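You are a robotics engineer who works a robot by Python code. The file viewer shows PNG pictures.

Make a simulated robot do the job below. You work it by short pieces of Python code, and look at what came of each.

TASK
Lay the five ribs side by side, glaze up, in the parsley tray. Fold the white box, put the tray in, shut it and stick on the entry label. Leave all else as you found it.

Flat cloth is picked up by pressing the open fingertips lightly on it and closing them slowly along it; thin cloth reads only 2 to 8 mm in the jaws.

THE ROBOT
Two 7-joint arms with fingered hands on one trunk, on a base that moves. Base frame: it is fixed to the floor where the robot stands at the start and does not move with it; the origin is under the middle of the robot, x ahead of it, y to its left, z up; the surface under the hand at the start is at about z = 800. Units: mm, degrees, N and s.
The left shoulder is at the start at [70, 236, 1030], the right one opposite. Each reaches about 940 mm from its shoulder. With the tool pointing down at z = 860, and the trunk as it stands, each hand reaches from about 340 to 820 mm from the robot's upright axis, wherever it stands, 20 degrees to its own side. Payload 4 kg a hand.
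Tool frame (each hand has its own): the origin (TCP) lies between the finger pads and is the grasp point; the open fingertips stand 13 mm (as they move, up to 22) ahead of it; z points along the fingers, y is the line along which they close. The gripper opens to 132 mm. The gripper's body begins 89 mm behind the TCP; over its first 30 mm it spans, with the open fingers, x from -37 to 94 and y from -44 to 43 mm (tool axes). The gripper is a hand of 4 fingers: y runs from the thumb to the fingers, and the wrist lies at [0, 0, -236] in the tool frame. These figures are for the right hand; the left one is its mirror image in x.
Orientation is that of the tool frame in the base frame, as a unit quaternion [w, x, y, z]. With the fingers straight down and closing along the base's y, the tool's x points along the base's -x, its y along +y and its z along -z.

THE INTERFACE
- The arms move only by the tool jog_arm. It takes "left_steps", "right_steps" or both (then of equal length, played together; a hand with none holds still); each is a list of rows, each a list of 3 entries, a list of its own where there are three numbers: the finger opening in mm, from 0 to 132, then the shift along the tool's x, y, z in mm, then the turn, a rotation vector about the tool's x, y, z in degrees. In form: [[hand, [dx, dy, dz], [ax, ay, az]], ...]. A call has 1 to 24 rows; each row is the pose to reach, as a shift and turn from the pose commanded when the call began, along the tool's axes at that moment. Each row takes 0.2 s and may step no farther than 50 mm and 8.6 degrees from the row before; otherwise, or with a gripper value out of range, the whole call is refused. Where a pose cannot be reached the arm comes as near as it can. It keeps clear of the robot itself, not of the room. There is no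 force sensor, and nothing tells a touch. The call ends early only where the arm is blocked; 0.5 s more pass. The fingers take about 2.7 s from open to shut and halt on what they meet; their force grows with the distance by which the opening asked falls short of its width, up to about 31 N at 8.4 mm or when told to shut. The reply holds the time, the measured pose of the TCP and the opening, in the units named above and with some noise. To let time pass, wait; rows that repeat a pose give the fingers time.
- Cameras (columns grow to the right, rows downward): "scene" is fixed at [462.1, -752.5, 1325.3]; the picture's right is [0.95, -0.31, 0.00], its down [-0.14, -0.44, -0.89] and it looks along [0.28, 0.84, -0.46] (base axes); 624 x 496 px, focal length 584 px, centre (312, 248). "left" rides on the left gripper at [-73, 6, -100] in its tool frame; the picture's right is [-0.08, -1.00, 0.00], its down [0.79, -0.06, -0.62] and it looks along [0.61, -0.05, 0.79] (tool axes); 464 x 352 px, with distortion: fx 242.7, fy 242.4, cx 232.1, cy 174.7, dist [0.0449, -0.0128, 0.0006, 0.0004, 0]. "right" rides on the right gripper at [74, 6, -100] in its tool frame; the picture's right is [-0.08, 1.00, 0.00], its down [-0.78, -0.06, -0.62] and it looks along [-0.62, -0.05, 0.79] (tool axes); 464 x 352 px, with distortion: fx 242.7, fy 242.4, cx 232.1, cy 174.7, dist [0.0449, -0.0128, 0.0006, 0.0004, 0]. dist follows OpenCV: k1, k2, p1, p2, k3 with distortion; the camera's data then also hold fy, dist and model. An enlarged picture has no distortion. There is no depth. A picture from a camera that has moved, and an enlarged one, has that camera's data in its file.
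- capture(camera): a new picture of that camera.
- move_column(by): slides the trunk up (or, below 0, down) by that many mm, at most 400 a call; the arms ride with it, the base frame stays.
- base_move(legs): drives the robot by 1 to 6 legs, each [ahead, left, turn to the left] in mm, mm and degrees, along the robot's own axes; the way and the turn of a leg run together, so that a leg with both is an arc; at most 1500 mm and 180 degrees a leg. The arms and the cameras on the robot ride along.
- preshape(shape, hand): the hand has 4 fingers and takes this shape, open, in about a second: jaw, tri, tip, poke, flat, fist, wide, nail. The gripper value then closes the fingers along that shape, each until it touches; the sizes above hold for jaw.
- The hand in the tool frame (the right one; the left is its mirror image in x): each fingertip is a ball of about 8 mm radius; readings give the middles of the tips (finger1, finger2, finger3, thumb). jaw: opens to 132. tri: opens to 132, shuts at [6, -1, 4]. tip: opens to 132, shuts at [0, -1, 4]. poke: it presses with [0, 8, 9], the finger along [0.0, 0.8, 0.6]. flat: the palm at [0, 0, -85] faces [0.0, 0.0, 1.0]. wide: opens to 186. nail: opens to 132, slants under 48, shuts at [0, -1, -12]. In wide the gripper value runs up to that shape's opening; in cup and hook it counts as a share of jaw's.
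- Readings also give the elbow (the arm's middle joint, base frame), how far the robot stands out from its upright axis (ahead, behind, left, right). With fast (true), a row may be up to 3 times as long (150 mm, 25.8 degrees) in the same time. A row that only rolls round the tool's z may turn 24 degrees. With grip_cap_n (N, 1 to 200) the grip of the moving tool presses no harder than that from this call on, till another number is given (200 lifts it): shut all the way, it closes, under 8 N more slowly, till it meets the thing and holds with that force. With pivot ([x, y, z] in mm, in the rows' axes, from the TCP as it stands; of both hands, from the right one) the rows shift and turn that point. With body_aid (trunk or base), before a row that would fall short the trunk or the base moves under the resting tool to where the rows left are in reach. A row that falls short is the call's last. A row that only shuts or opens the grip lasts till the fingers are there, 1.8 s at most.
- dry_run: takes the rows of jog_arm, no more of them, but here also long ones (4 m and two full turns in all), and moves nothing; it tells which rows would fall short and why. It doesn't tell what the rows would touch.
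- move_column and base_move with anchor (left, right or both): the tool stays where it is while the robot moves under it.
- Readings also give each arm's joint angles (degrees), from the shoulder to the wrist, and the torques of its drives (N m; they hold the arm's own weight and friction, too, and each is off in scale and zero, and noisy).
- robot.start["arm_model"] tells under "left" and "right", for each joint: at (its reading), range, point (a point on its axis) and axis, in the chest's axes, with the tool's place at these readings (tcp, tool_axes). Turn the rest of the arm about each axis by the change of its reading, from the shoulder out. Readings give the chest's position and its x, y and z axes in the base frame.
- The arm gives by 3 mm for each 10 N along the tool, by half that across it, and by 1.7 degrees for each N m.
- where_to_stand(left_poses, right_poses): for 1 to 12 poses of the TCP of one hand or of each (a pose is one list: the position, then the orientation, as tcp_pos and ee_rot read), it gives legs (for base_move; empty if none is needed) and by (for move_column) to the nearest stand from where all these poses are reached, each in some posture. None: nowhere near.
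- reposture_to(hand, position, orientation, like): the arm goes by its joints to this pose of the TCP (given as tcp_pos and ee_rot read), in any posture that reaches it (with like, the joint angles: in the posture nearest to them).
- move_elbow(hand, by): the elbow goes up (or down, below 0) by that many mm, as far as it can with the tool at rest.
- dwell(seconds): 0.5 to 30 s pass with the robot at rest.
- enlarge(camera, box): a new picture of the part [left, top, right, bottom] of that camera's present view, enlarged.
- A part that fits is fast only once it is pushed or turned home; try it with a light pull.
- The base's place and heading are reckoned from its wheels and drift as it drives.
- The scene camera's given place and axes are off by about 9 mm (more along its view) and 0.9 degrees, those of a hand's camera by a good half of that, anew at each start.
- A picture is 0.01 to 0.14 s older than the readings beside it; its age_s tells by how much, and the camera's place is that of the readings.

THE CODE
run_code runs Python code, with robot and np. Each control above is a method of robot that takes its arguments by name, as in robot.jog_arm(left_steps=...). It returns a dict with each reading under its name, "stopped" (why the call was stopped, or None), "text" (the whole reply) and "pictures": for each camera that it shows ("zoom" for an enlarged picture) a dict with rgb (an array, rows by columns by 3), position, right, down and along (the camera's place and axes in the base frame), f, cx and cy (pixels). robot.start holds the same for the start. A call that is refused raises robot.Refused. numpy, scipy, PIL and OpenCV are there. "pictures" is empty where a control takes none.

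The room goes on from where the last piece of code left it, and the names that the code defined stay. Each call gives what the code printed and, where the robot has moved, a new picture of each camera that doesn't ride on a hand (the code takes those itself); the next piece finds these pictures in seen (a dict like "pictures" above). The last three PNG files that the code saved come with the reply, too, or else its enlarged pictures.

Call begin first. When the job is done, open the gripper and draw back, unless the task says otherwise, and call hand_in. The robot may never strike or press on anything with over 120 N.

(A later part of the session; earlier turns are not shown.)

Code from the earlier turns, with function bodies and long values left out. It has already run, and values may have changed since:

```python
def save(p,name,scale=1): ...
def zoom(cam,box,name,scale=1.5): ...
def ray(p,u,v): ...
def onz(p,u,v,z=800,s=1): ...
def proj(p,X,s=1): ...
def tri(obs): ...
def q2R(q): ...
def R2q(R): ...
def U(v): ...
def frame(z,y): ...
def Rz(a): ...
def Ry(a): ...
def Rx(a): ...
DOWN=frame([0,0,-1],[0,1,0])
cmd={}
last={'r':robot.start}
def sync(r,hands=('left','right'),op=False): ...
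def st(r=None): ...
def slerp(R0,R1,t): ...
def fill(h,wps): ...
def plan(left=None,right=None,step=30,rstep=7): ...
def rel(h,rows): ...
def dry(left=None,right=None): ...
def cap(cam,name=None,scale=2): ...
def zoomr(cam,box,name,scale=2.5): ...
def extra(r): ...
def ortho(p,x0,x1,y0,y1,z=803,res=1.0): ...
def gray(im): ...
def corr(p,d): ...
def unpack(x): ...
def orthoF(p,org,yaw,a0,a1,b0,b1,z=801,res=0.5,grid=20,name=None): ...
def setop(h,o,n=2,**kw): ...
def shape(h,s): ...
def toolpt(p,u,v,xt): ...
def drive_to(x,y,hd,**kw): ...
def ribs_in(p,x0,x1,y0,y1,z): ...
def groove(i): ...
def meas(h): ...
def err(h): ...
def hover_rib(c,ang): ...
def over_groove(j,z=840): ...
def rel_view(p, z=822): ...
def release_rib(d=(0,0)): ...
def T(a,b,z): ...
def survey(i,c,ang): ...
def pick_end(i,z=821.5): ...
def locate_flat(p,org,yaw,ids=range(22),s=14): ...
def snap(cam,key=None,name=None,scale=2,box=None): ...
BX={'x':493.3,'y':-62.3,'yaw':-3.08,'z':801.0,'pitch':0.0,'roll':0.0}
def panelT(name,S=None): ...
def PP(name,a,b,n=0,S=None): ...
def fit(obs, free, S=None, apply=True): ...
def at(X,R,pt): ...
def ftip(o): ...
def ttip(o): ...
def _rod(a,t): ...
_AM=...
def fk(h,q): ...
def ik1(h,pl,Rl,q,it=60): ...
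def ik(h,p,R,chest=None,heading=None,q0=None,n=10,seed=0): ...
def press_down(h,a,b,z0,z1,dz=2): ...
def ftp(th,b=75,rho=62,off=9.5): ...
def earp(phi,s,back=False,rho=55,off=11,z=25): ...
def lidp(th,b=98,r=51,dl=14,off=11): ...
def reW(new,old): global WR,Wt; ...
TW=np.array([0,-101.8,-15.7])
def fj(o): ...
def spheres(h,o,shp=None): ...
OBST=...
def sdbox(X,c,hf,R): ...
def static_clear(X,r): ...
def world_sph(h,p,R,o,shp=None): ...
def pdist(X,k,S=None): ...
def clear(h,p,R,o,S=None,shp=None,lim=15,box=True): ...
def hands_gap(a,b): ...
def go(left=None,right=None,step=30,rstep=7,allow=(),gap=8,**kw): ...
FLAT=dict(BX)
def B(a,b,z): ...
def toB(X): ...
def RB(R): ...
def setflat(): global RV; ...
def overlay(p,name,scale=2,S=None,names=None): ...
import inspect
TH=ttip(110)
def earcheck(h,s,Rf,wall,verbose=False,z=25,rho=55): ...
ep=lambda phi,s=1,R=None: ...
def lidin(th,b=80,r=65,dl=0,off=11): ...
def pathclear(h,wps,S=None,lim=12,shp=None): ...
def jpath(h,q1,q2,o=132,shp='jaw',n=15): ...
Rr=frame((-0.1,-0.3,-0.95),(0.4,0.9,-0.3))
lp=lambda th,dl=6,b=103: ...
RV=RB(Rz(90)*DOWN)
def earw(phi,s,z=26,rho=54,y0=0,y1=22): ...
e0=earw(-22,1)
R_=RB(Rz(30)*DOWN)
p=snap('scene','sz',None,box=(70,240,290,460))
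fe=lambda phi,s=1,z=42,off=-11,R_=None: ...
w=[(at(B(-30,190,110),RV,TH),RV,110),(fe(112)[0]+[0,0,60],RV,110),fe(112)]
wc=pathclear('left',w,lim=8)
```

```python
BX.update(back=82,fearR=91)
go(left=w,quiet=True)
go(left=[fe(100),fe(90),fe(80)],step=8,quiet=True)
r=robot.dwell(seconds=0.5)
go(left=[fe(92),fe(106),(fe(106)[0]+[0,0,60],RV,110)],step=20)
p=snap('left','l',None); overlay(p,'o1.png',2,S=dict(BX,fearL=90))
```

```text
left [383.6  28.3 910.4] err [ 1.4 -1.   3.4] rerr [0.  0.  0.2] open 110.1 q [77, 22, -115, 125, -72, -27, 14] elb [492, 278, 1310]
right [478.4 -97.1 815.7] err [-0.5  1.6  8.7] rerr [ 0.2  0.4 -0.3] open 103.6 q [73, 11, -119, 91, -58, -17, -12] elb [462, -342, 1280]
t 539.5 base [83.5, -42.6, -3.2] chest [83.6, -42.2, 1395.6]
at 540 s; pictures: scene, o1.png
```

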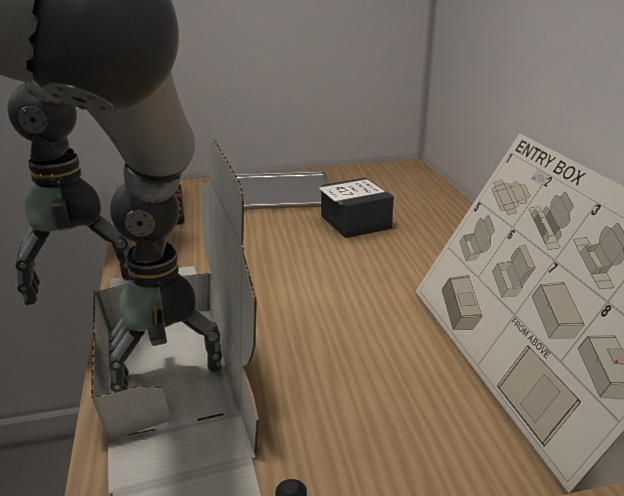

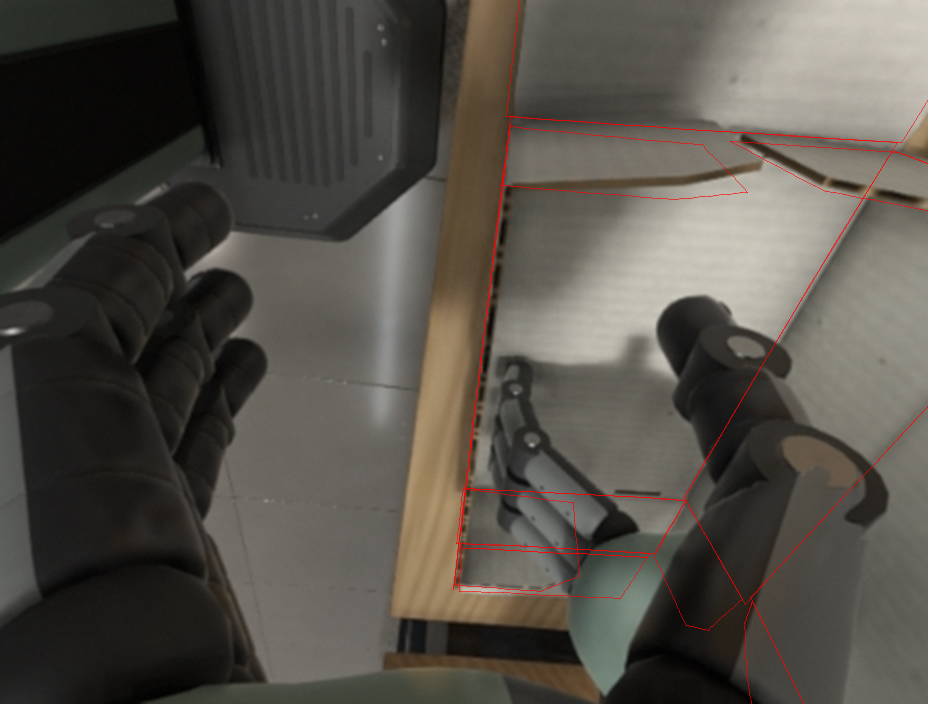

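```python
BX.update(fearL=84)
T12=ttip(120)
def earj(phi,s=-1,z=26,rho=54,y0=12,y1=42):
    yaw=y0+(y1-y0)*np.clip(phi/110,0,1)
    R_=RB(Rz(yaw)*DOWN) if s>0 else RB(Rz(180-yaw)*DOWN)
    return (at(earp(phi,s,True,z=z,rho=rho),R_,T12),R_,120)
hold=(B(0,25,6),RV,104)
for phi in (-22,0,20,45,70,90,110,127):
    S=dict(BX,bearR=max(phi,0)); q=earj(phi); print(phi,clear('right',*q,S=S,lim=18),hands_gap(hold,q),[x[:2] for x in ik('right',q[0],q[1],q0=last['r']['right_joint angles'],n=1)])
print(OBST)
```

```text
-22 {'bearR': (7, 't1'), 'flapR': (10, 'body')} (157, 'body', 't1') [([73, 36, -112, 84, -57, -10, -122], 27)]
0 {'bearR': (-10, 't1')} (154, 'body', 't1') [([73, 39, -112, 88, -57, -12, -122], 27)]
20 {'bearR': (-9, 't1'), 'sideR': (17, 'tT')} (145, 'body', 't1') [([71, 42, -111, 93, -57, -16, -115], 27)]
45 {'bearR': (-6, 't1'), 'sideR': (17, 'tT'), 'innerR': (17, 'fT')} (129, 'body', 't1') [([70, 43, -111, 99, -58, -19, -105], 26)]
70 {'bearR': (-2, 't2'), 'sideR': (17, 'tT'), 'innerR': (16, 'fT')} (109, 'body', 't1') [([69, 42, -111, 103, -59, -23, -93], 25)]
90 {'bearR': (0, 't2'), 'sideR': (17, 'tT'), 'innerR': (16, 'fT')} (90, 'body', 't1') [([69, 39, -112, 105, -59, -24, -84], 25)]
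110 {'base': (17, 'tT'), 'bearR': (1, 't2'), 'sideR': (17, 'fT'), 'spineR': (17, 'fT'), 'innerR': (16, 'fT')} (72, 'body', 'body') [([70, 36, -113, 105, -60, -25, -74], 24)]
127 {'base': (17, 'tT'), 'bearR': (2, 'tT'), 'sideR': (16, 'fT'), 'spineR': (16, 'fT'), 'innerR': (16, 'fT')} (56, 'body', 'body') [([70, 33, -114, 104, -60, -24, -72], 24)]
{'disp': ([907, 298, 837], [68, 62, 38], 5), 'tray': ([509, 510, 816], [63, 96, 17], -6), 'pan': ([775, 520, 805], [142, 92, 7], -15), 'table2': ([750, -850, 830], [430, 400, 22], -5.5), 'grater': ([520, -555, 960], [75, 75, 130], -5), 'wallL': ([700, 887, 1000], [900, 200, 900], -5.7), 'wallB': ([1375, 0, 1000], [200, 900, 900], -5.7), 'table': ([790, 110, 785], [408, 545, 14], -5.7)}
at 540 s; pictures: none, as the robot has not moved
```

```python
def earj(phi,s=-1,z=28,rho=54):
    yaw=np.interp(phi,[-20,0,30,60,90,115],[-8,-8,0,12,28,42])
    R_=RB(Rz(yaw)*DOWN) if s>0 else RB(Rz(180-yaw)*DOWN)
    return (at(earp(phi,s,True,z=z,rho=rho),R_,T12),R_,120)
for phi in (-22,0,20,45,70,90,110,127):
    S=dict(BX,bearR=max(phi,0)); q=earj(phi); print(phi,clear('right',*q,S=S,lim=16),hands_gap(hold,q),[x[:2] for x in ik('right',q[0],q[1],q0=last['r']['right_joint angles'],n=1)])
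```

```text
-22 {'bearR': (9, 't1'), 'flapR': (16, 'body')} (159, 'body', 't1') [([77, 32, -117, 79, -55, -5, -142], 29)]
0 {'bearR': (-9, 't1')} (155, 'body', 't1') [([76, 35, -116, 84, -55, -7, -142], 29)]
20 {'bearR': (-8, 't1')} (146, 'body', 't1') [([74, 39, -114, 89, -56, -11, -136], 28)]
45 {'bearR': (-5, 't1')} (130, 'body', 't1') [([72, 42, -112, 96, -57, -16, -125], 27)]
70 {'bearR': (-2, 't2')} (109, 'body', 't1') [([70, 42, -111, 101, -58, -20, -109], 26)]
90 {'bearR': (0, 't2')} (91, 'body', 't1') [([70, 40, -112, 104, -59, -23, -93], 25)]
110 {'bearR': (1, 't2')} (72, 'body', 't0') [([70, 36, -113, 105, -60, -24, -77], 24)]
127 {'bearR': (2, 'tT')} (56, 'body', 'body') [([71, 33, -114, 104, -60, -24, -72], 24)]
at 540 s; pictures: none, as the robot has not moved
```

```python
e0=earj(-24)
wr=[(B(0,-30,40),RV,104),(B(0,-30,104),RV,104),(B(0,-260,104),RV,110),(e0[0]+[0,-25,80],e0[1],120),e0]
wc=pathclear('right',wr,lim=5); print(wc)
assert all(k in('base','table') for k in wc)
go(right=wr,step=35,quiet=True)
wl=[(B(-40,25,112),RV,104),(B(0,25,104),RV,104),(B(0,25,18),RV,104)]
wc=pathclear('left',wl,lim=5)
go(left=wl,quiet=True); go(left=[hold],step=6)
p=snap('right','r',None); overlay(p,'o1.png',2)
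```

```text
path 44 {'base': (4, 'fT', 0)}
{'base': (4, 'fT', 0)}
path 16 {'base': (4, 'fT', 15)}
left [480.5 -44.1 816.9] err [ 0.9 -0.4  9.9] rerr [0.1 0.2 0.1] open 104.3 q [72, 9, -118, 91, -60, -18, -6] elb [490, 199, 1275]
right [ 594.6 -303.2  832. ] err [-2.1  1.8 -1. ] rerr [-0.  -0.   0.1] open 119.3 q [81, 31, -124, 82, -51, -2, -138] elb [435, -456, 1329]
t 550.2 base [83.4, -42.6, -3.2] chest [84.9, -43.5, 1391.2]
at 550 s; pictures: scene, o1.png
```

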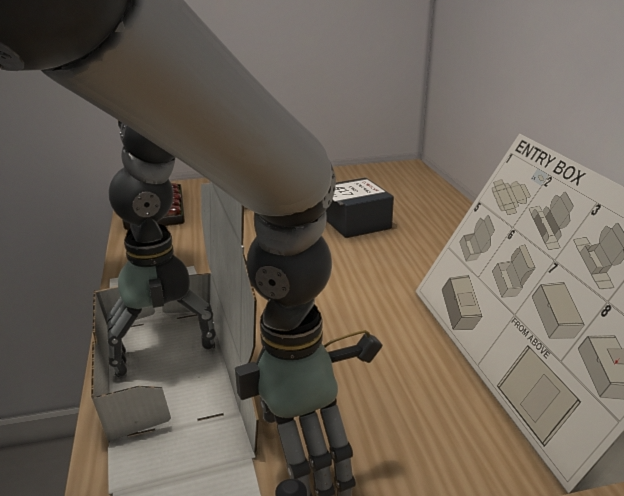

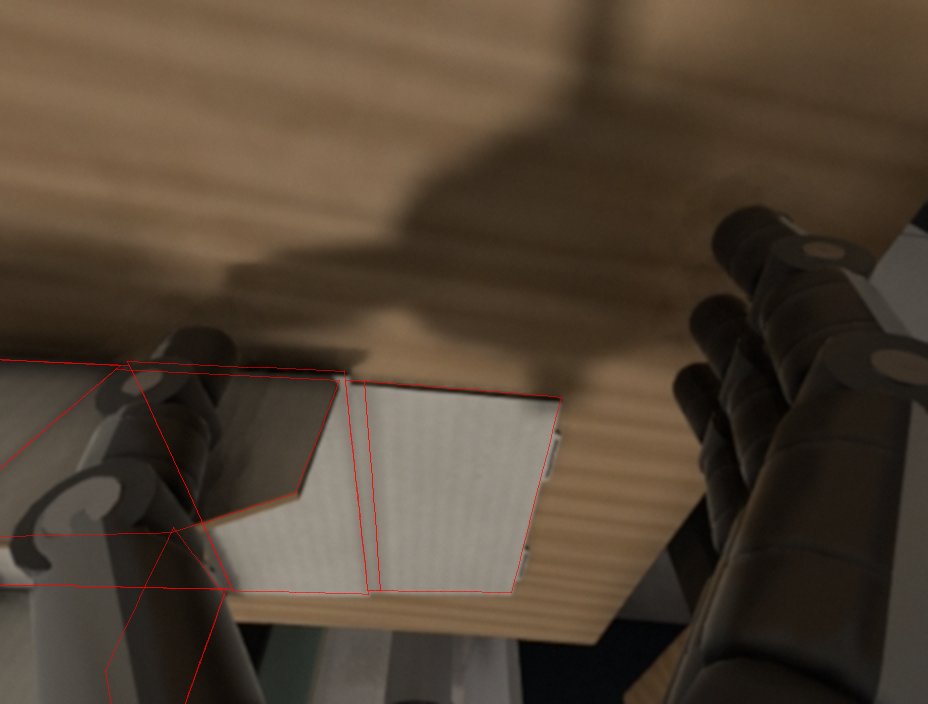

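```python
go(right=[earj(f) for f in (-8,8,22,36,50,64,78,90)],step=14)
p=snap('right','r',None); overlay(p,'o1.png',2,S=dict(BX,bearR=90))
assert np.linalg.norm(meas('right')[0]-cmd['right'][0])<5
go(right=[earj(f) for f in (102,114,124)],step=12,quiet=True)
r=robot.dwell(seconds=1)
go(right=[earj(f) for f in (112,98,84,70)],step=16,quiet=True)
q=earj(70); go(right=[(q[0]+[-10,-40,30],q[1],120),(q[0]+[-20,-50,90],q[1],120)])
p=snap('right','r',None); overlay(p,'o2.png',2,S=dict(BX,bearR=88))
```

```text
left [480.  -44.9 817.4] err [ 0.4 -1.2 10.4] rerr [0.1 0.2 0.1] open 103.1 q [72, 9, -118, 91, -60, -18, -6] elb [490, 199, 1275]
right [ 466.8 -261.7  833.1] err [-2.2  0.2  0.1] rerr [ 0.3 -0.1 -0.1] open 119.9 q [74, 39, -118, 106, -56, -22, -91] elb [401, -492, 1300]
t 554.5 base [83.5, -42.6, -3.2] chest [84.7, -43.6, 1391.0]
left [482.4 -46.9 816. ] err [ 2.8 -3.2  9. ] rerr [0.1 0.4 0.2] open 103.8 q [73, 9, -118, 91, -59, -17, -6] elb [491, 197, 1276]
right [ 466.  -336.2  923.7] err [-1.6 -1.2  0.7] rerr [ 0.1 -0.   0.1] open 119.7 q [89, 53, -121, 118, -62, -15, -104] elb [352, -555, 1371]
t 560.4 base [83.5, -42.6, -3.2] chest [83.8, -43.7, 1391.2]
at 560 s; pictures: scene, o1.png, o2.png
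```

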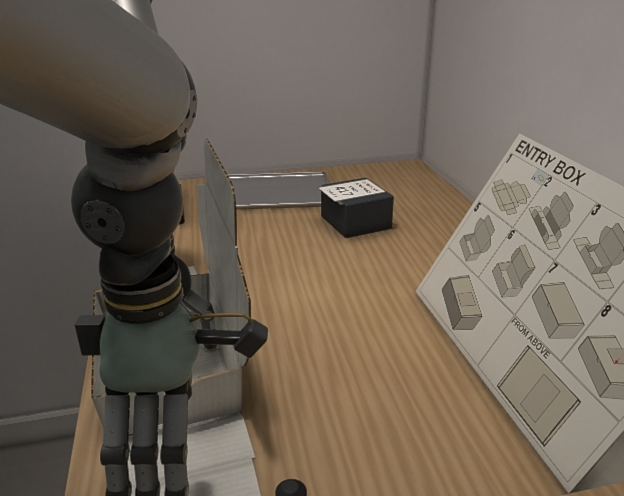

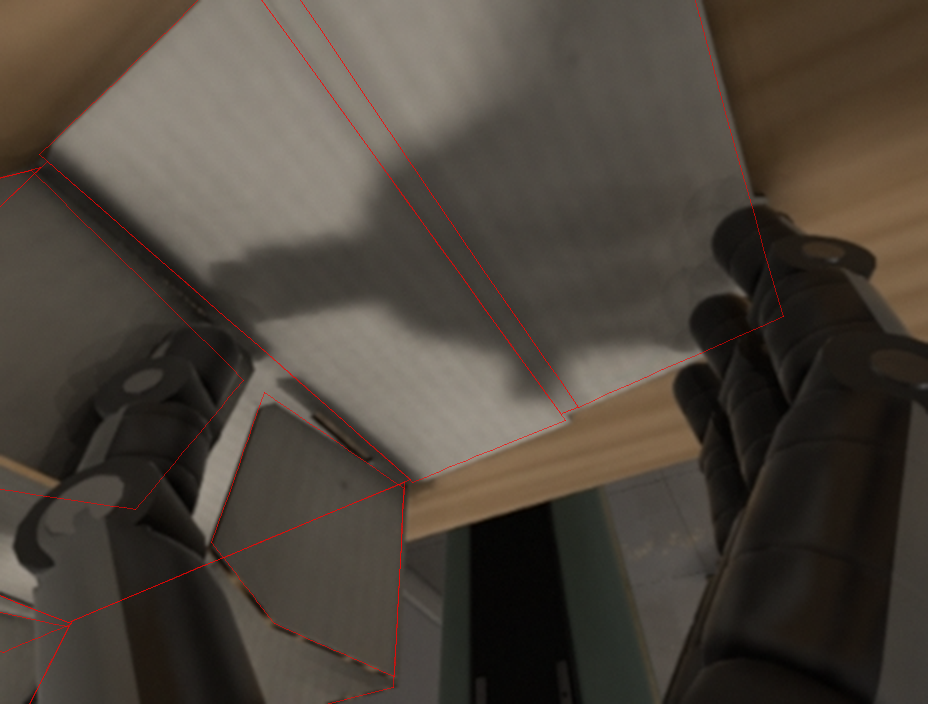

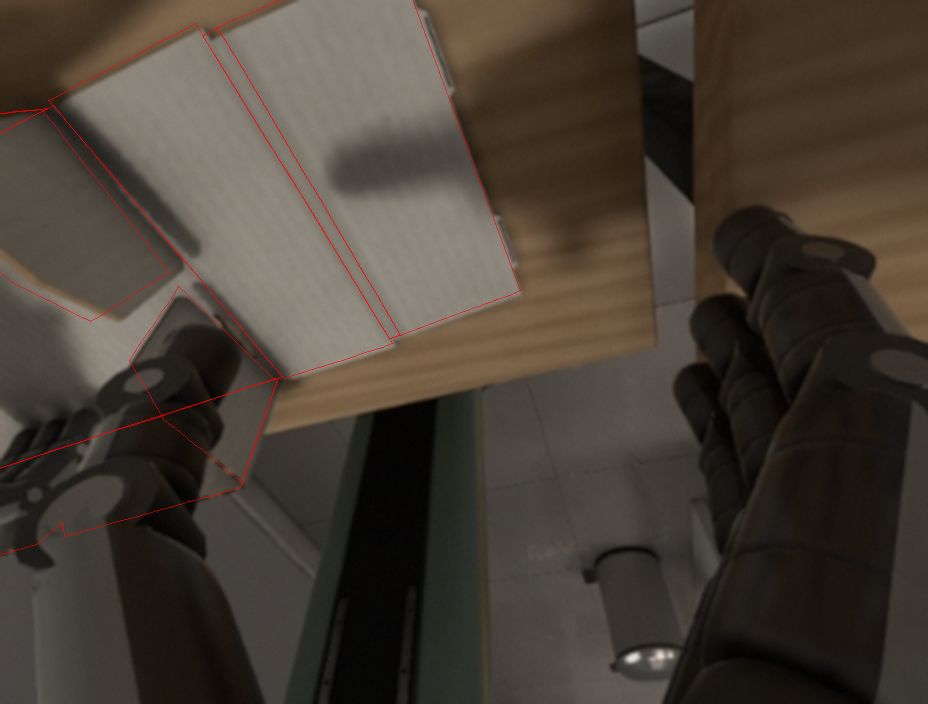

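```python
BX.update(bearR=82,back=83)
go(right=[(B(-10,-260,130),RB(Rz(90)*DOWN),120)],quiet=True)
r=shape('right','poke'); print(r['right_fingertips'], r['right_opening'])
p_,R_=meas('right')[:2]
for k,v in (r['right_fingertips'].items() if isinstance(r['right_fingertips'],dict) else enumerate(r['right_fingertips'])): print(k,np.round(R_.inv().apply(np.array(v)-p_),1))
snap('scene','sz','o1.png',2,box=(40,290,260,496)); snap('right','r','o2.png',2)
```

```text
[[22.9, 9.6, -30.7], [-0.3, 10.3, -29.0], [-23.0, 9.6, -32.7], [-0.3, 3.6, 5.0]] 0.0
0 [-329.8  447.4  963.2]
1 [-330.2  470.6  961.5]
2 [-329.1  493.3  965.2]
3 [-323.6  470.5  927.5]
at 565 s; pictures: scene, o1.png, o2.png
```

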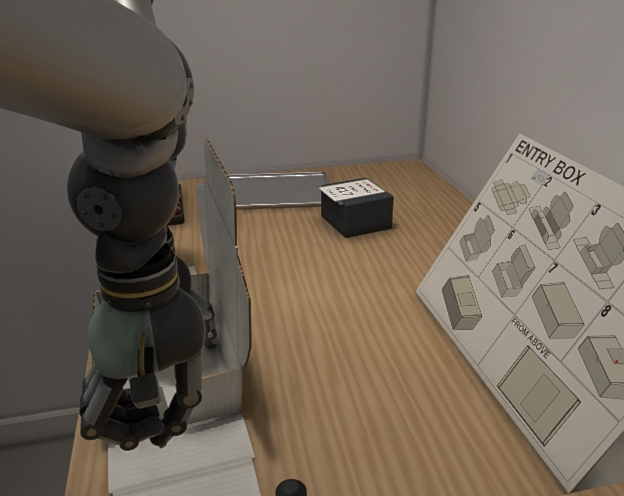

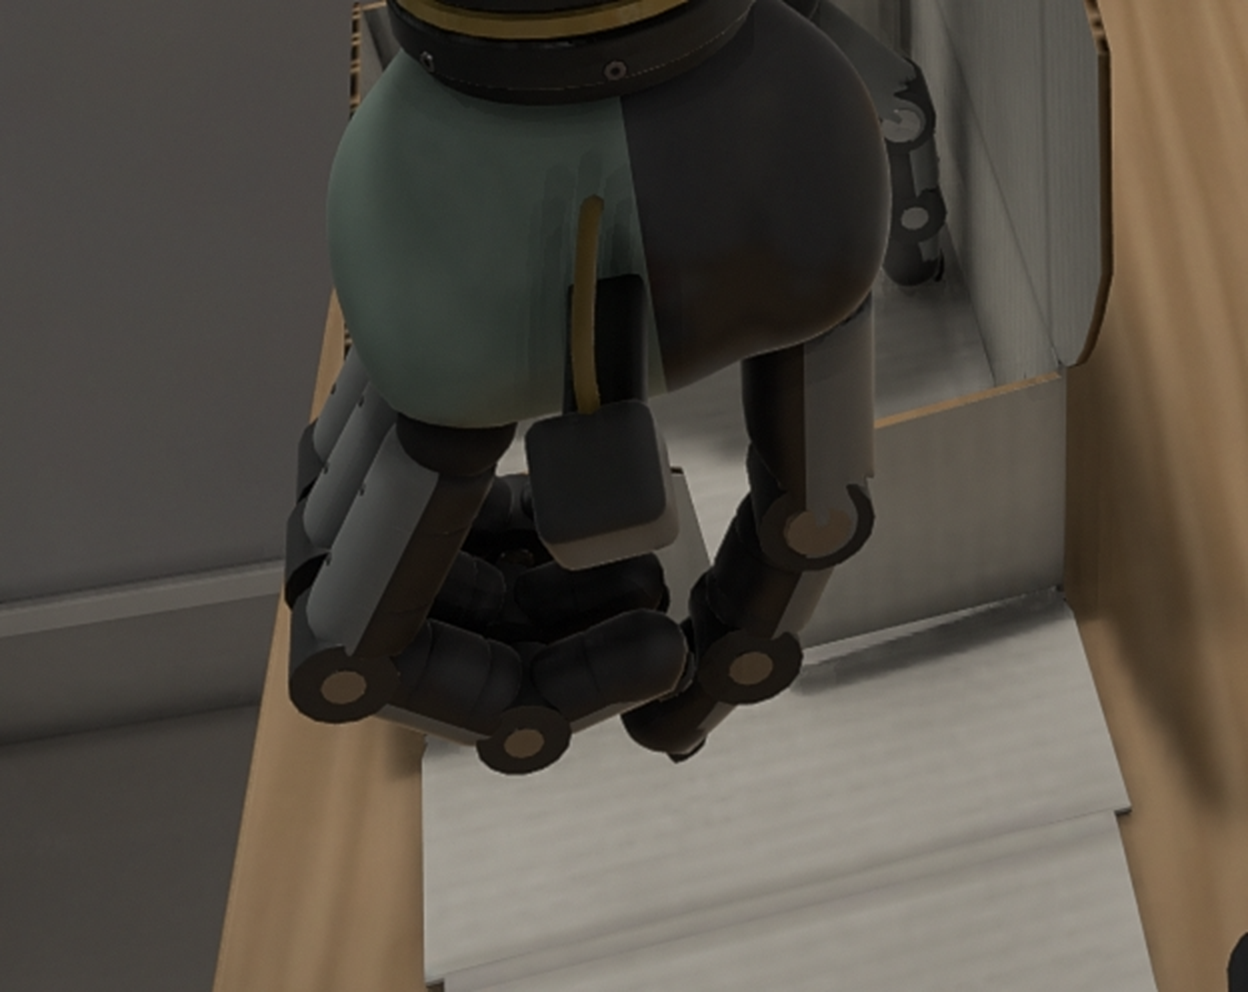

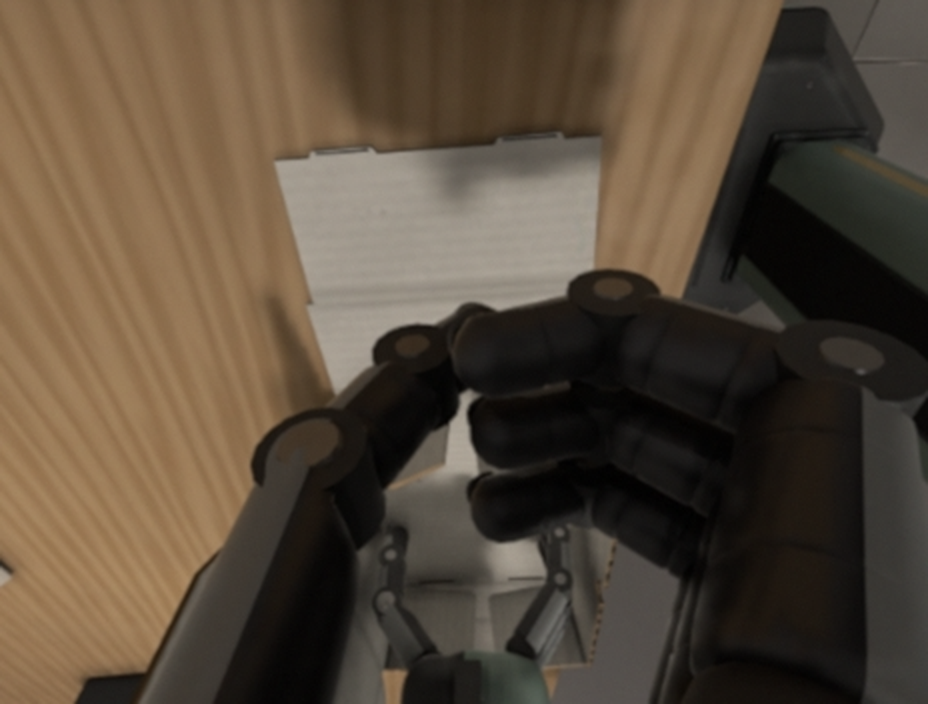

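```python
shape('right','jaw')
for o in (132,110,90,70,50,30,15,0): print(o,np.round(fj(o)).tolist(),np.round(ftip(o),1),np.round(ttip(o),1))
print(_AM['right']['rg'], last['r']['trunk travel left (down, up)'])
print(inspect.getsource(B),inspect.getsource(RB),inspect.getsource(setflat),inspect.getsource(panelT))
```

```text
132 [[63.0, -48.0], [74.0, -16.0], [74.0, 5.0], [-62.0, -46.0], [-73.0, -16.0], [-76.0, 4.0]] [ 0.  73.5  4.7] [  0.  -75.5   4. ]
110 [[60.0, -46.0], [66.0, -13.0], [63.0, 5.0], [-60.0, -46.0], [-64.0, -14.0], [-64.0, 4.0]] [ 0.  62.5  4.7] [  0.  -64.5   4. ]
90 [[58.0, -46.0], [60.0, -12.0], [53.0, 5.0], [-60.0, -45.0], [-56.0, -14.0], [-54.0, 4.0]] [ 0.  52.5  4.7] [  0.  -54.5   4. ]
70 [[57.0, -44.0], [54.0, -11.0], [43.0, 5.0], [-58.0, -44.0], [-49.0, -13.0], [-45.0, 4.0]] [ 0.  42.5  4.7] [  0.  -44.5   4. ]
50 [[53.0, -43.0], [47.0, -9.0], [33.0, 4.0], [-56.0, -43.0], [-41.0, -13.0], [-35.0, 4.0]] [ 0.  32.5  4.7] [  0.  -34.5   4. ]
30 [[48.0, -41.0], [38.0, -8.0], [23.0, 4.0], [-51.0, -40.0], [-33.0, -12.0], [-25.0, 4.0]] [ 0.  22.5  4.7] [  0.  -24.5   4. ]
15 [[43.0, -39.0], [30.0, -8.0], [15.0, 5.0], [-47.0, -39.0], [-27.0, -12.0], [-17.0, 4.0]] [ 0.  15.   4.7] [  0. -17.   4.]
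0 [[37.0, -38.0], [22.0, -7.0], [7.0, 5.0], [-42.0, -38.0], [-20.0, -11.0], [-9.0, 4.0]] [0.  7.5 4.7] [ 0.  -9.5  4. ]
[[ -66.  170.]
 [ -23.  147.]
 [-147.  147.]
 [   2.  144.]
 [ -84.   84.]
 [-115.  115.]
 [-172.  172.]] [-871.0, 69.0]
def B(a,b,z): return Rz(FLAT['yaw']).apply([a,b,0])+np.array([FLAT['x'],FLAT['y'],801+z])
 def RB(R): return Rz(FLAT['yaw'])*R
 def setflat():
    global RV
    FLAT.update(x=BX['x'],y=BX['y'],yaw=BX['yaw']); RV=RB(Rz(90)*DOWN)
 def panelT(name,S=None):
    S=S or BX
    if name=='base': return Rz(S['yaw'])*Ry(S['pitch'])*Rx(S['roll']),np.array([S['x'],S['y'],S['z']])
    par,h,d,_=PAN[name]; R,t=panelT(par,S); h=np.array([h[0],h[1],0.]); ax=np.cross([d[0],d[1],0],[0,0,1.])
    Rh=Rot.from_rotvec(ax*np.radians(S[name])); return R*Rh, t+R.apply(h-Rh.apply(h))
at 566 s; pictures: scene
```

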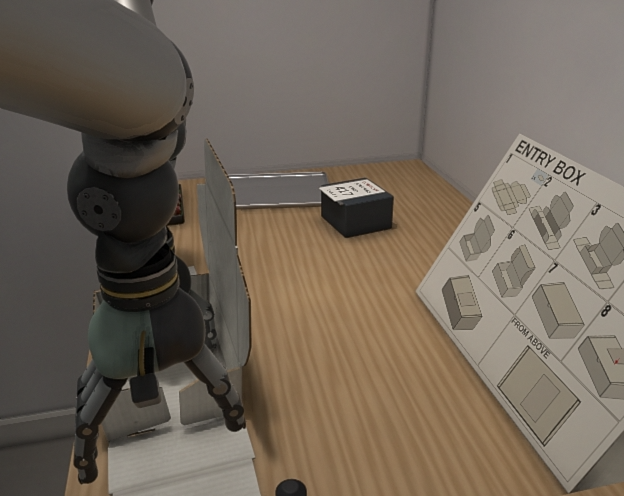

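```python
def sidep(th,s,a=-56,r=136,off=10):
    t=np.radians(th); return B(a,s*(124+r*np.cos(t)+off*np.sin(t)),0.5+r*np.sin(t)-off*np.cos(t))
T3=ttip(34)
def hook(th,s=-1,a=-56,r=136,off=10,tilt=45,o=34):
    R_=RB(Rx(tilt)*DOWN) if s<0 else RB(Rx(-tilt)*Rz(180)*DOWN)
    return (at(sidep(th,s,a,r,off),R_,ttip(o)),R_,o)
keep=dict(BX)
BX.update(x=479,y=-55,yaw=-25); setflat()
hold2=(B(0,25,6),RV,104)
print(ik('left',hold2[0],RV,q0=last['r']['left_joint angles'],n=1))
for th,r_,off,tl in ((0,175,16,45),(0,136,16,45),(0,136,10,45),(20,136,10,45),(45,136,10,40),(70,136,10,30),(90,136,10,25)):
    q=hook(th,r=r_,off=off,tilt=tl); S=dict(BX,sideR=th)
    print(th,np.round(q[0]),np.round(q[1].apply([0,0,1]),2),clear('right',*q,S=S,shp='jaw',lim=20),hands_gap(hold2,q),[x for x in ik('right',q[0],q[1],q0=[75,40,-115,110,-55,-20,60],n=1)])
BX.update(keep); setflat()
```

```text
[([69, 13, -114, 89, -61, -20, -36], 23, [486, 216, 1256])]
0 [ 309. -288.  807.] [ 0.3   0.64 -0.71] {'table': (15, 'fT'), 'innerR': (11, 'fT')} (218, 'body', 'f2') [([12, 76, -89, 111, 5, 6, 26], 33, [146, -614, 1275])]
0 [ 325. -253.  807.] [ 0.3   0.64 -0.71] {'table': (14, 'fT'), 'spineR': (19, 'fT'), 'innerR': (-2, 't2')} (182, 'body', 'f2') [([14, 72, -88, 112, 3, 1, 26], 32, [156, -606, 1255])]
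0 [ 325. -253.  813.] [ 0.3   0.64 -0.71] {'table': (20, 'tT'), 'innerR': (-8, 't2')} (180, 'body', 'f2') [([15, 73, -88, 113, 3, 1, 27], 31, [155, -608, 1260])]
20 [ 327. -248.  860.] [ 0.3   0.64 -0.71] {'innerR': (-2, 't2')} (164, 'body', 'f2') [([17, 78, -89, 122, 1, -3, 28], 22, [151, -619, 1292])]
45 [ 340. -221.  911.] [ 0.27  0.58 -0.77] {'innerR': (-1, 'tT')} (131, 'body', 'f2') [([26, 80, -88, 134, -9, -16, 36], 10, [160, -623, 1307])]
70 [ 361. -175.  943.] [ 0.21  0.45 -0.87] {'innerR': (-1, 'tT')} (85, 'body', 'f2') [([44, 67, -90, 140, -36, -35, 64], 4, [234, -599, 1272])]
90 [ 381. -133.  952.] [ 0.18  0.38 -0.91] {'innerR': (-1, 'tT')} (48, 'body', 'fT') [([64, 50, -102, 138, -50, -39, 91], 6, [344, -542, 1276])]
at 566 s; pictures: none, as the robot has not moved
```

```python
go(left=[(B(0,25,22),RV,104)],quiet=True)
r=robot.move_column(by=55,anchor='both'); last['r']=r; print(extra(r)); st(r)
oL=cmd['left'][2]; sync(r,['left','right']); cmd['left'][2]=104
go(left=[(B(0,25,20),RV,104),(B(0,25,9),RV,104)],step=6,quiet=True)
go(right=[(cmd['right'][0]+[-40,-30,40],None,60)],quiet=True)
p=snap('left','l',None); overlay(p,'o1.png',2)
def dragto(h,x,y,yaw,n=8,step=12,**kw):
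    p0,R0,o=cmd[h]; c0=np.array([FLAT['x'],FLAT['y'],0]); c1=np.array([x,y,0]); dy=yaw-FLAT['yaw']; w=[]
    for t in np.linspace(0,1,n+1)[1:]: w.append((c0+(c1-c0)*t+Rz(dy*t).apply(p0-c0),Rz(dy*t)*R0,o))
    go(**{h:w},step=step,**kw); BX.update(x=x,y=y,yaw=yaw); setflat()
dragto('left',479,-55,-25)
p=snap('scene','s',None); overlay(p,'o2.png',2)
p=snap('right','r',None); overlay(p,'o3.png',2)
```

```text
[]
left [478.7 -44.7 823.7] err [-0.9 -1.   0.7] rerr [0.2 0.2 0.2] open 104.3 q [69, 7, -121, 84, -54, -18, -10] elb [482, 192, 1303]
right [ 463.6 -327.3  930. ] err [-2.1  1.2 -1. ] rerr [ 0.2 -0.  -0. ] open 131.8 q [79, 52, -116, 113, -60, -19, -35] elb [354, -551, 1385]
t 567.8 base [83.5, -42.6, -3.2] chest [85.3, -44.1, 1443.2]
left [488.8 -35.9 815.6] err [-0.8 -3.6  5.6] rerr [-0.1  0.4  0.5] open 104.9 q [70, 7, -125, 82, -50, -15, -35] elb [487, 188, 1310]
right [ 422.8 -359.1  970.6] err [-0.8 -1.8  0.6] rerr [0. 0. 0.] open 60.1 q [83, 62, -116, 123, -64, -20, -35] elb [303, -585, 1409]
t 572.4 base [83.4, -42.7, -3.2] chest [84.7, -45.0, 1446.2]
at 572 s; pictures: scene, o1.png, o2.png, o3.png
```

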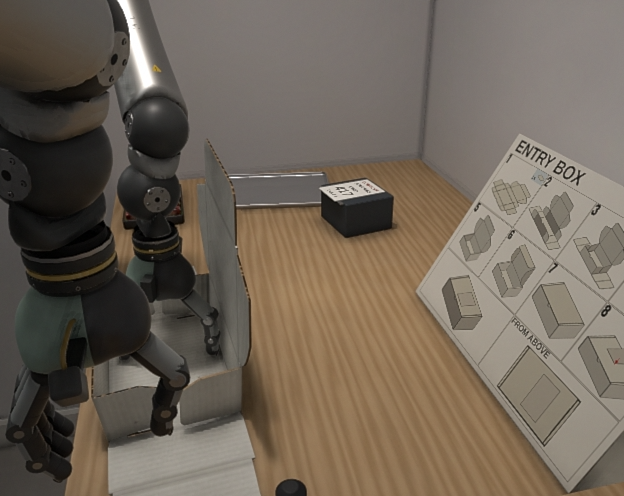

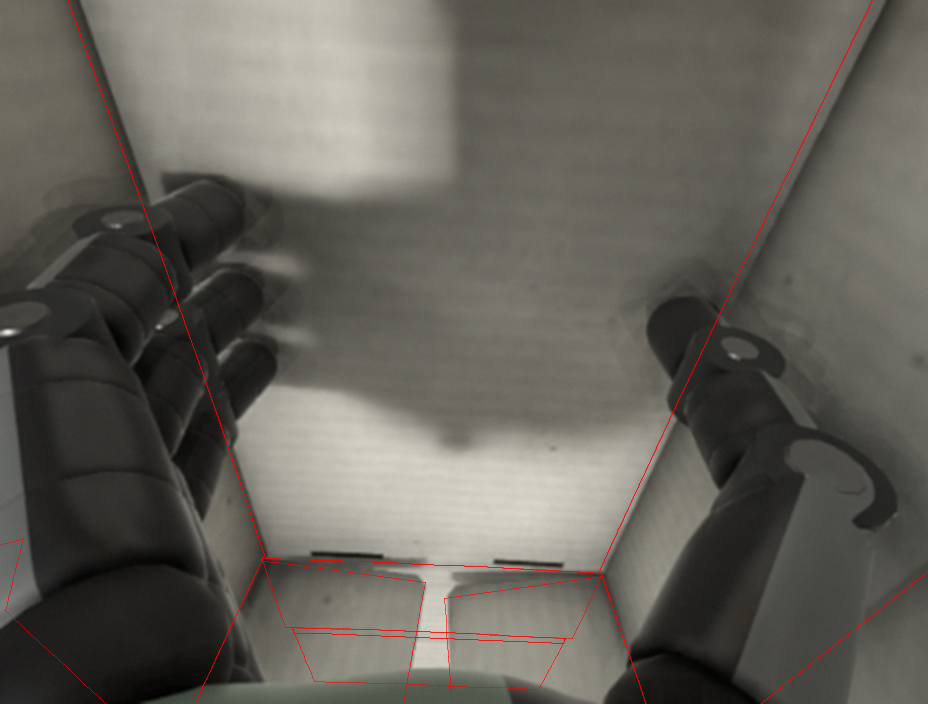

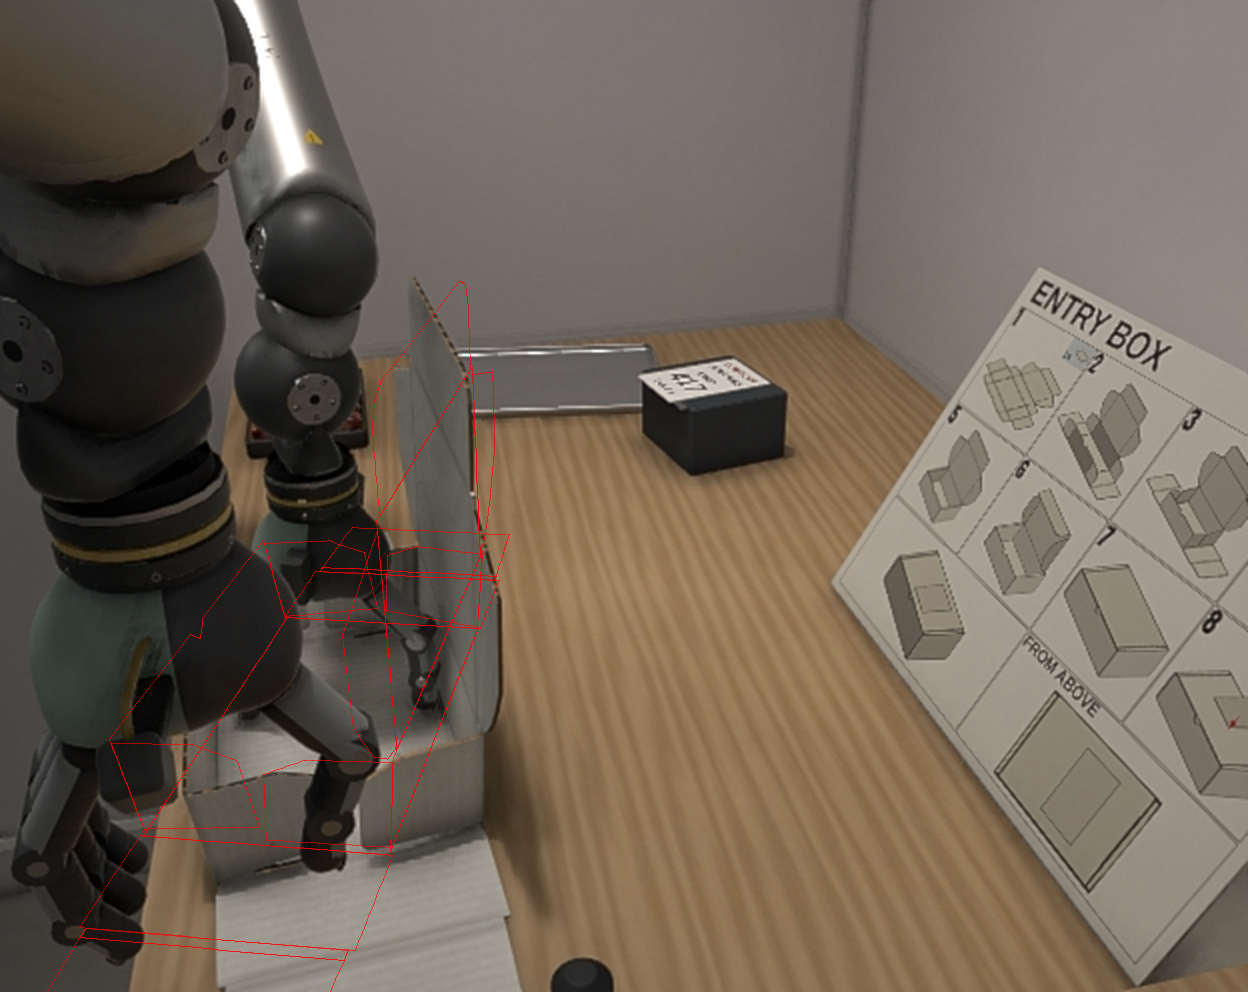

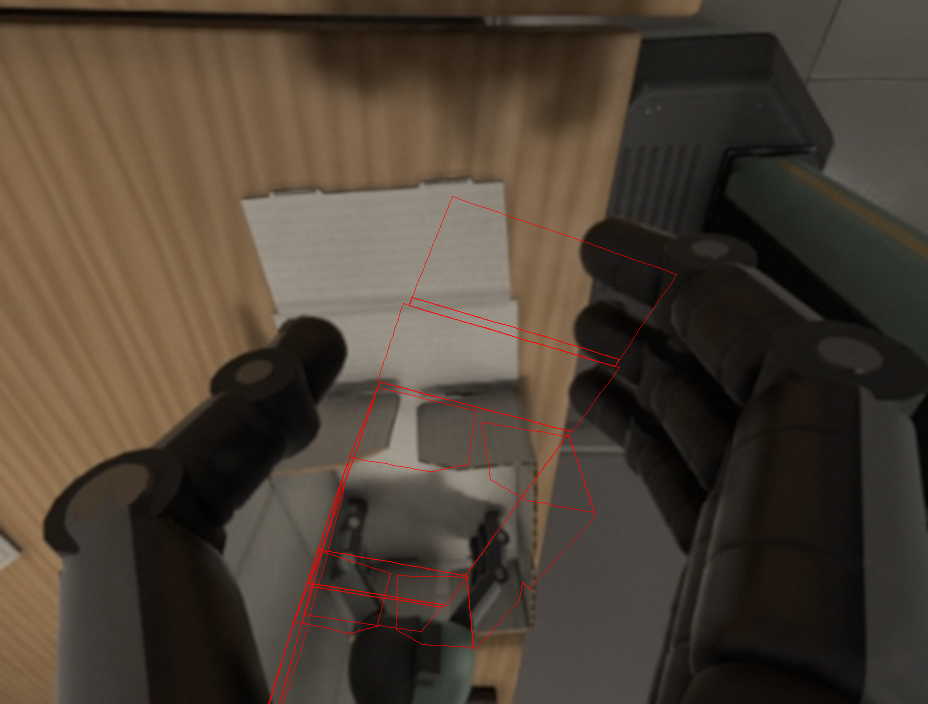

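```python
BX.update(x=479.3,y=-68.7,yaw=-0.8); setflat()
pc=cmd['left'][0]
go(left=[(pc+[0,0,10],None,104),(B(0,15,19),RV,104),(B(-1,15,19),RV,119)],step=10,quiet=True)
p=snap('left','l',None); overlay(p,'o1.png',2)
dragto('left',479,-55,-27)
p=snap('scene','s',None); overlay(p,'o2.png',2)
p=snap('right','r',None); overlay(p,'o3.png',2)
```

```text
left [485.2 -40.7 822.7] err [0.3 0.5 2.7] rerr [-0.2  0.1  0.1] open 118.4 q [70, 7, -124, 83, -52, -16, -36] elb [485, 186, 1309]
right [ 424.3 -358.   970.8] err [ 0.7 -0.7  0.8] rerr [0. 0. 0.] open 60.1 q [83, 62, -116, 123, -64, -20, -35] elb [303, -585, 1409]
t 576.8 base [83.5, -42.6, -3.2] chest [86.7, -44.5, 1447.5]
at 577 s; pictures: scene, o1.png, o2.png, o3.png
```

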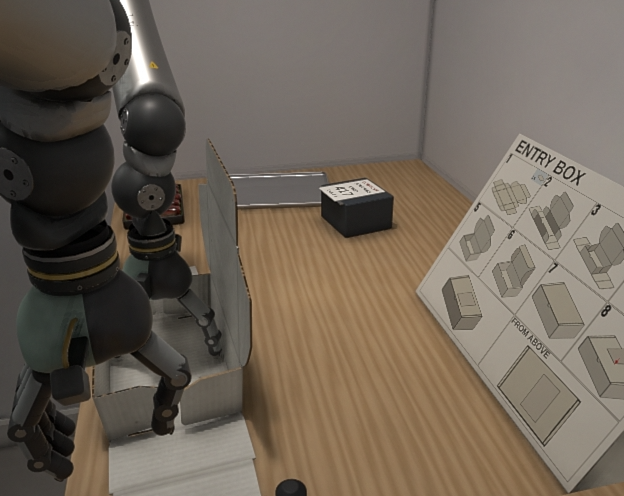

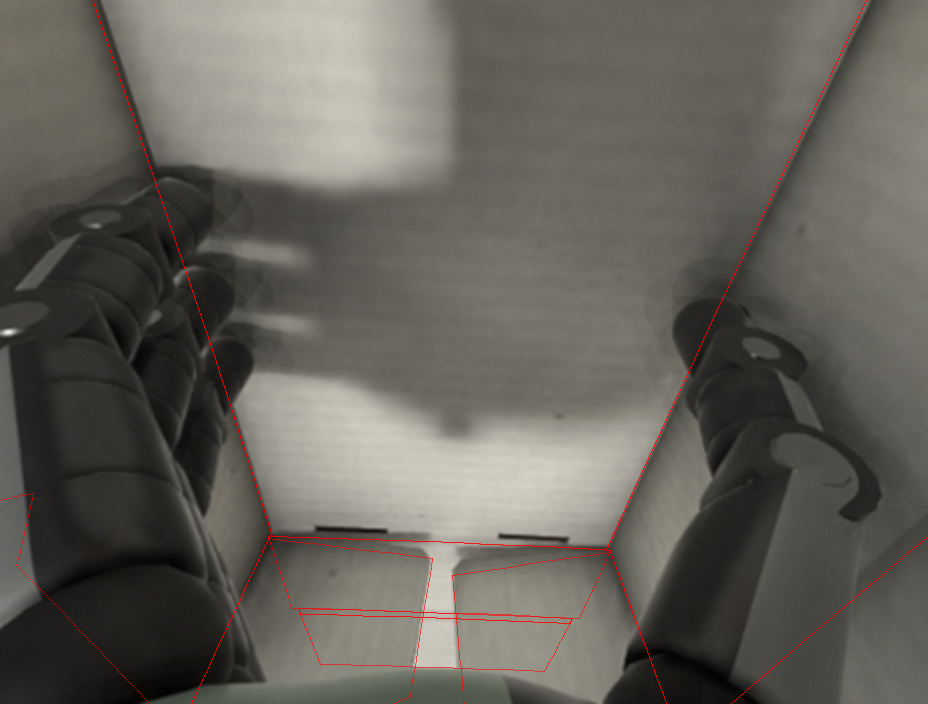

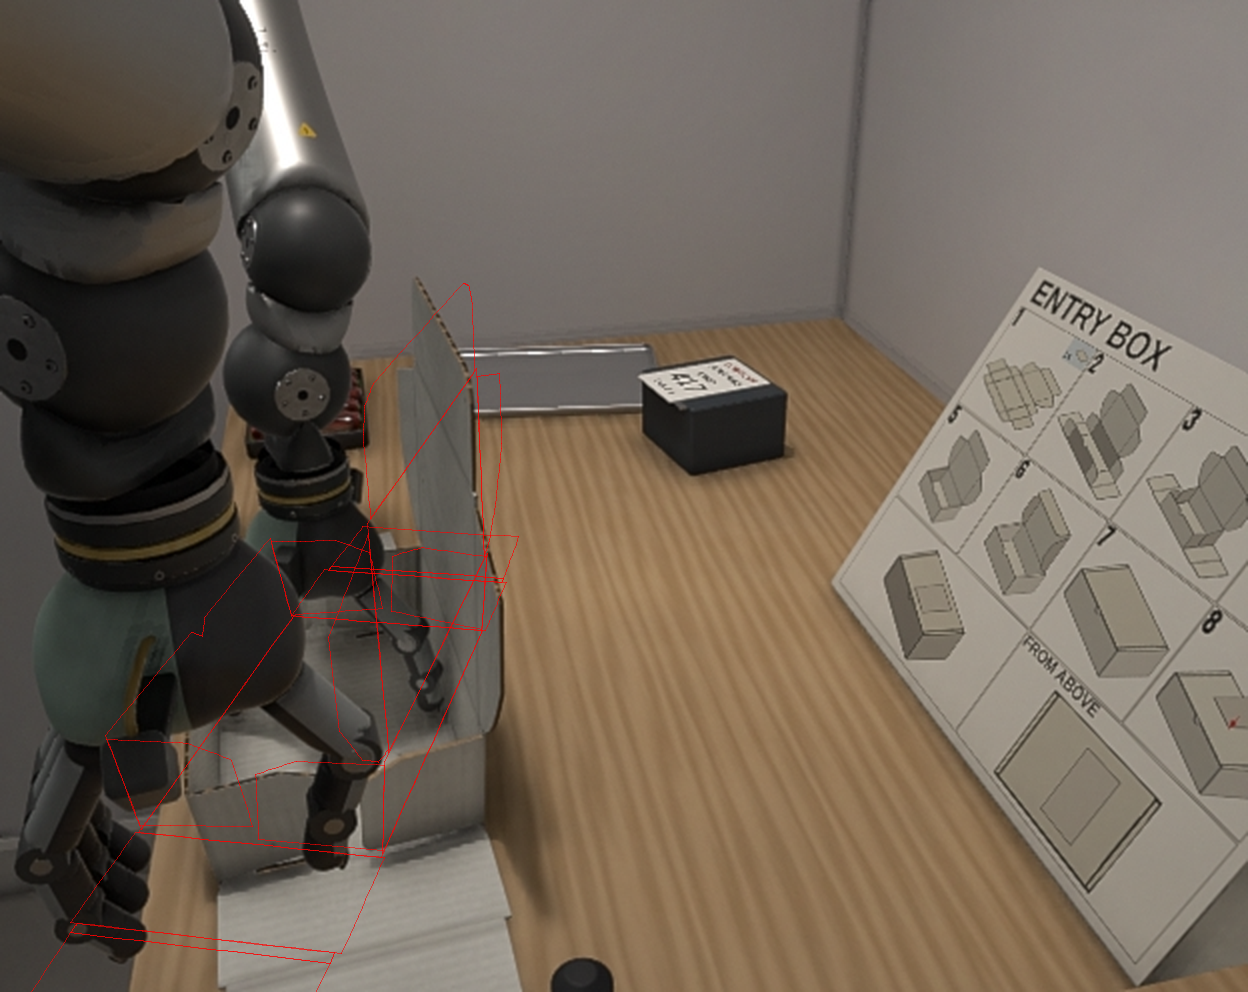

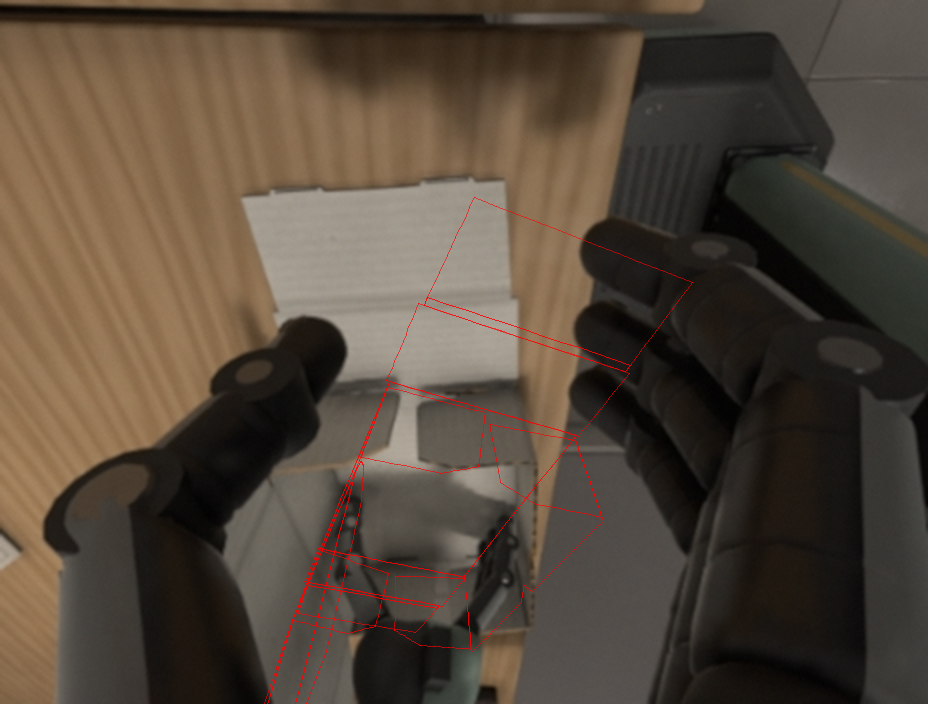

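```python
BX.update(x=479.8,y=-68.7,yaw=-0.8); setflat()
pc=cmd['left'][0]
w=[(pc+[0,0,8],None,100),(B(-3,25,60),RV,90),(B(-20,35,105),RV,60),(B(-83,38,105),RV,44),(B(-83,38,46),RV,44)]
wc=pathclear('left',w,lim=4)
go(left=w,step=20,quiet=True)
p=snap('left','l',None); overlay(p,'o1.png',2)
setop('left',0,3,grip_cap_n=15); st()
p=snap('right','r',None); overlay(p,'o2.png',2)
```

```text
path 18 {}
left [398.  -30.9 849.3] err [ 0.7 -1.4  2.3] rerr [-0.2  0.2 -0. ] open 0.1 q [66, 12, -119, 101, -60, -29, 0] elb [475, 216, 1290]
right [ 424.3 -358.2  970.7] err [ 0.7 -0.9  0.7] rerr [0. 0. 0.] open 60.1 q [83, 62, -116, 124, -64, -20, -35] elb [303, -585, 1409]
t 582.9 base [83.5, -42.7, -3.2] chest [84.5, -44.5, 1446.5]
at 583 s; pictures: scene, o1.png, o2.png
```

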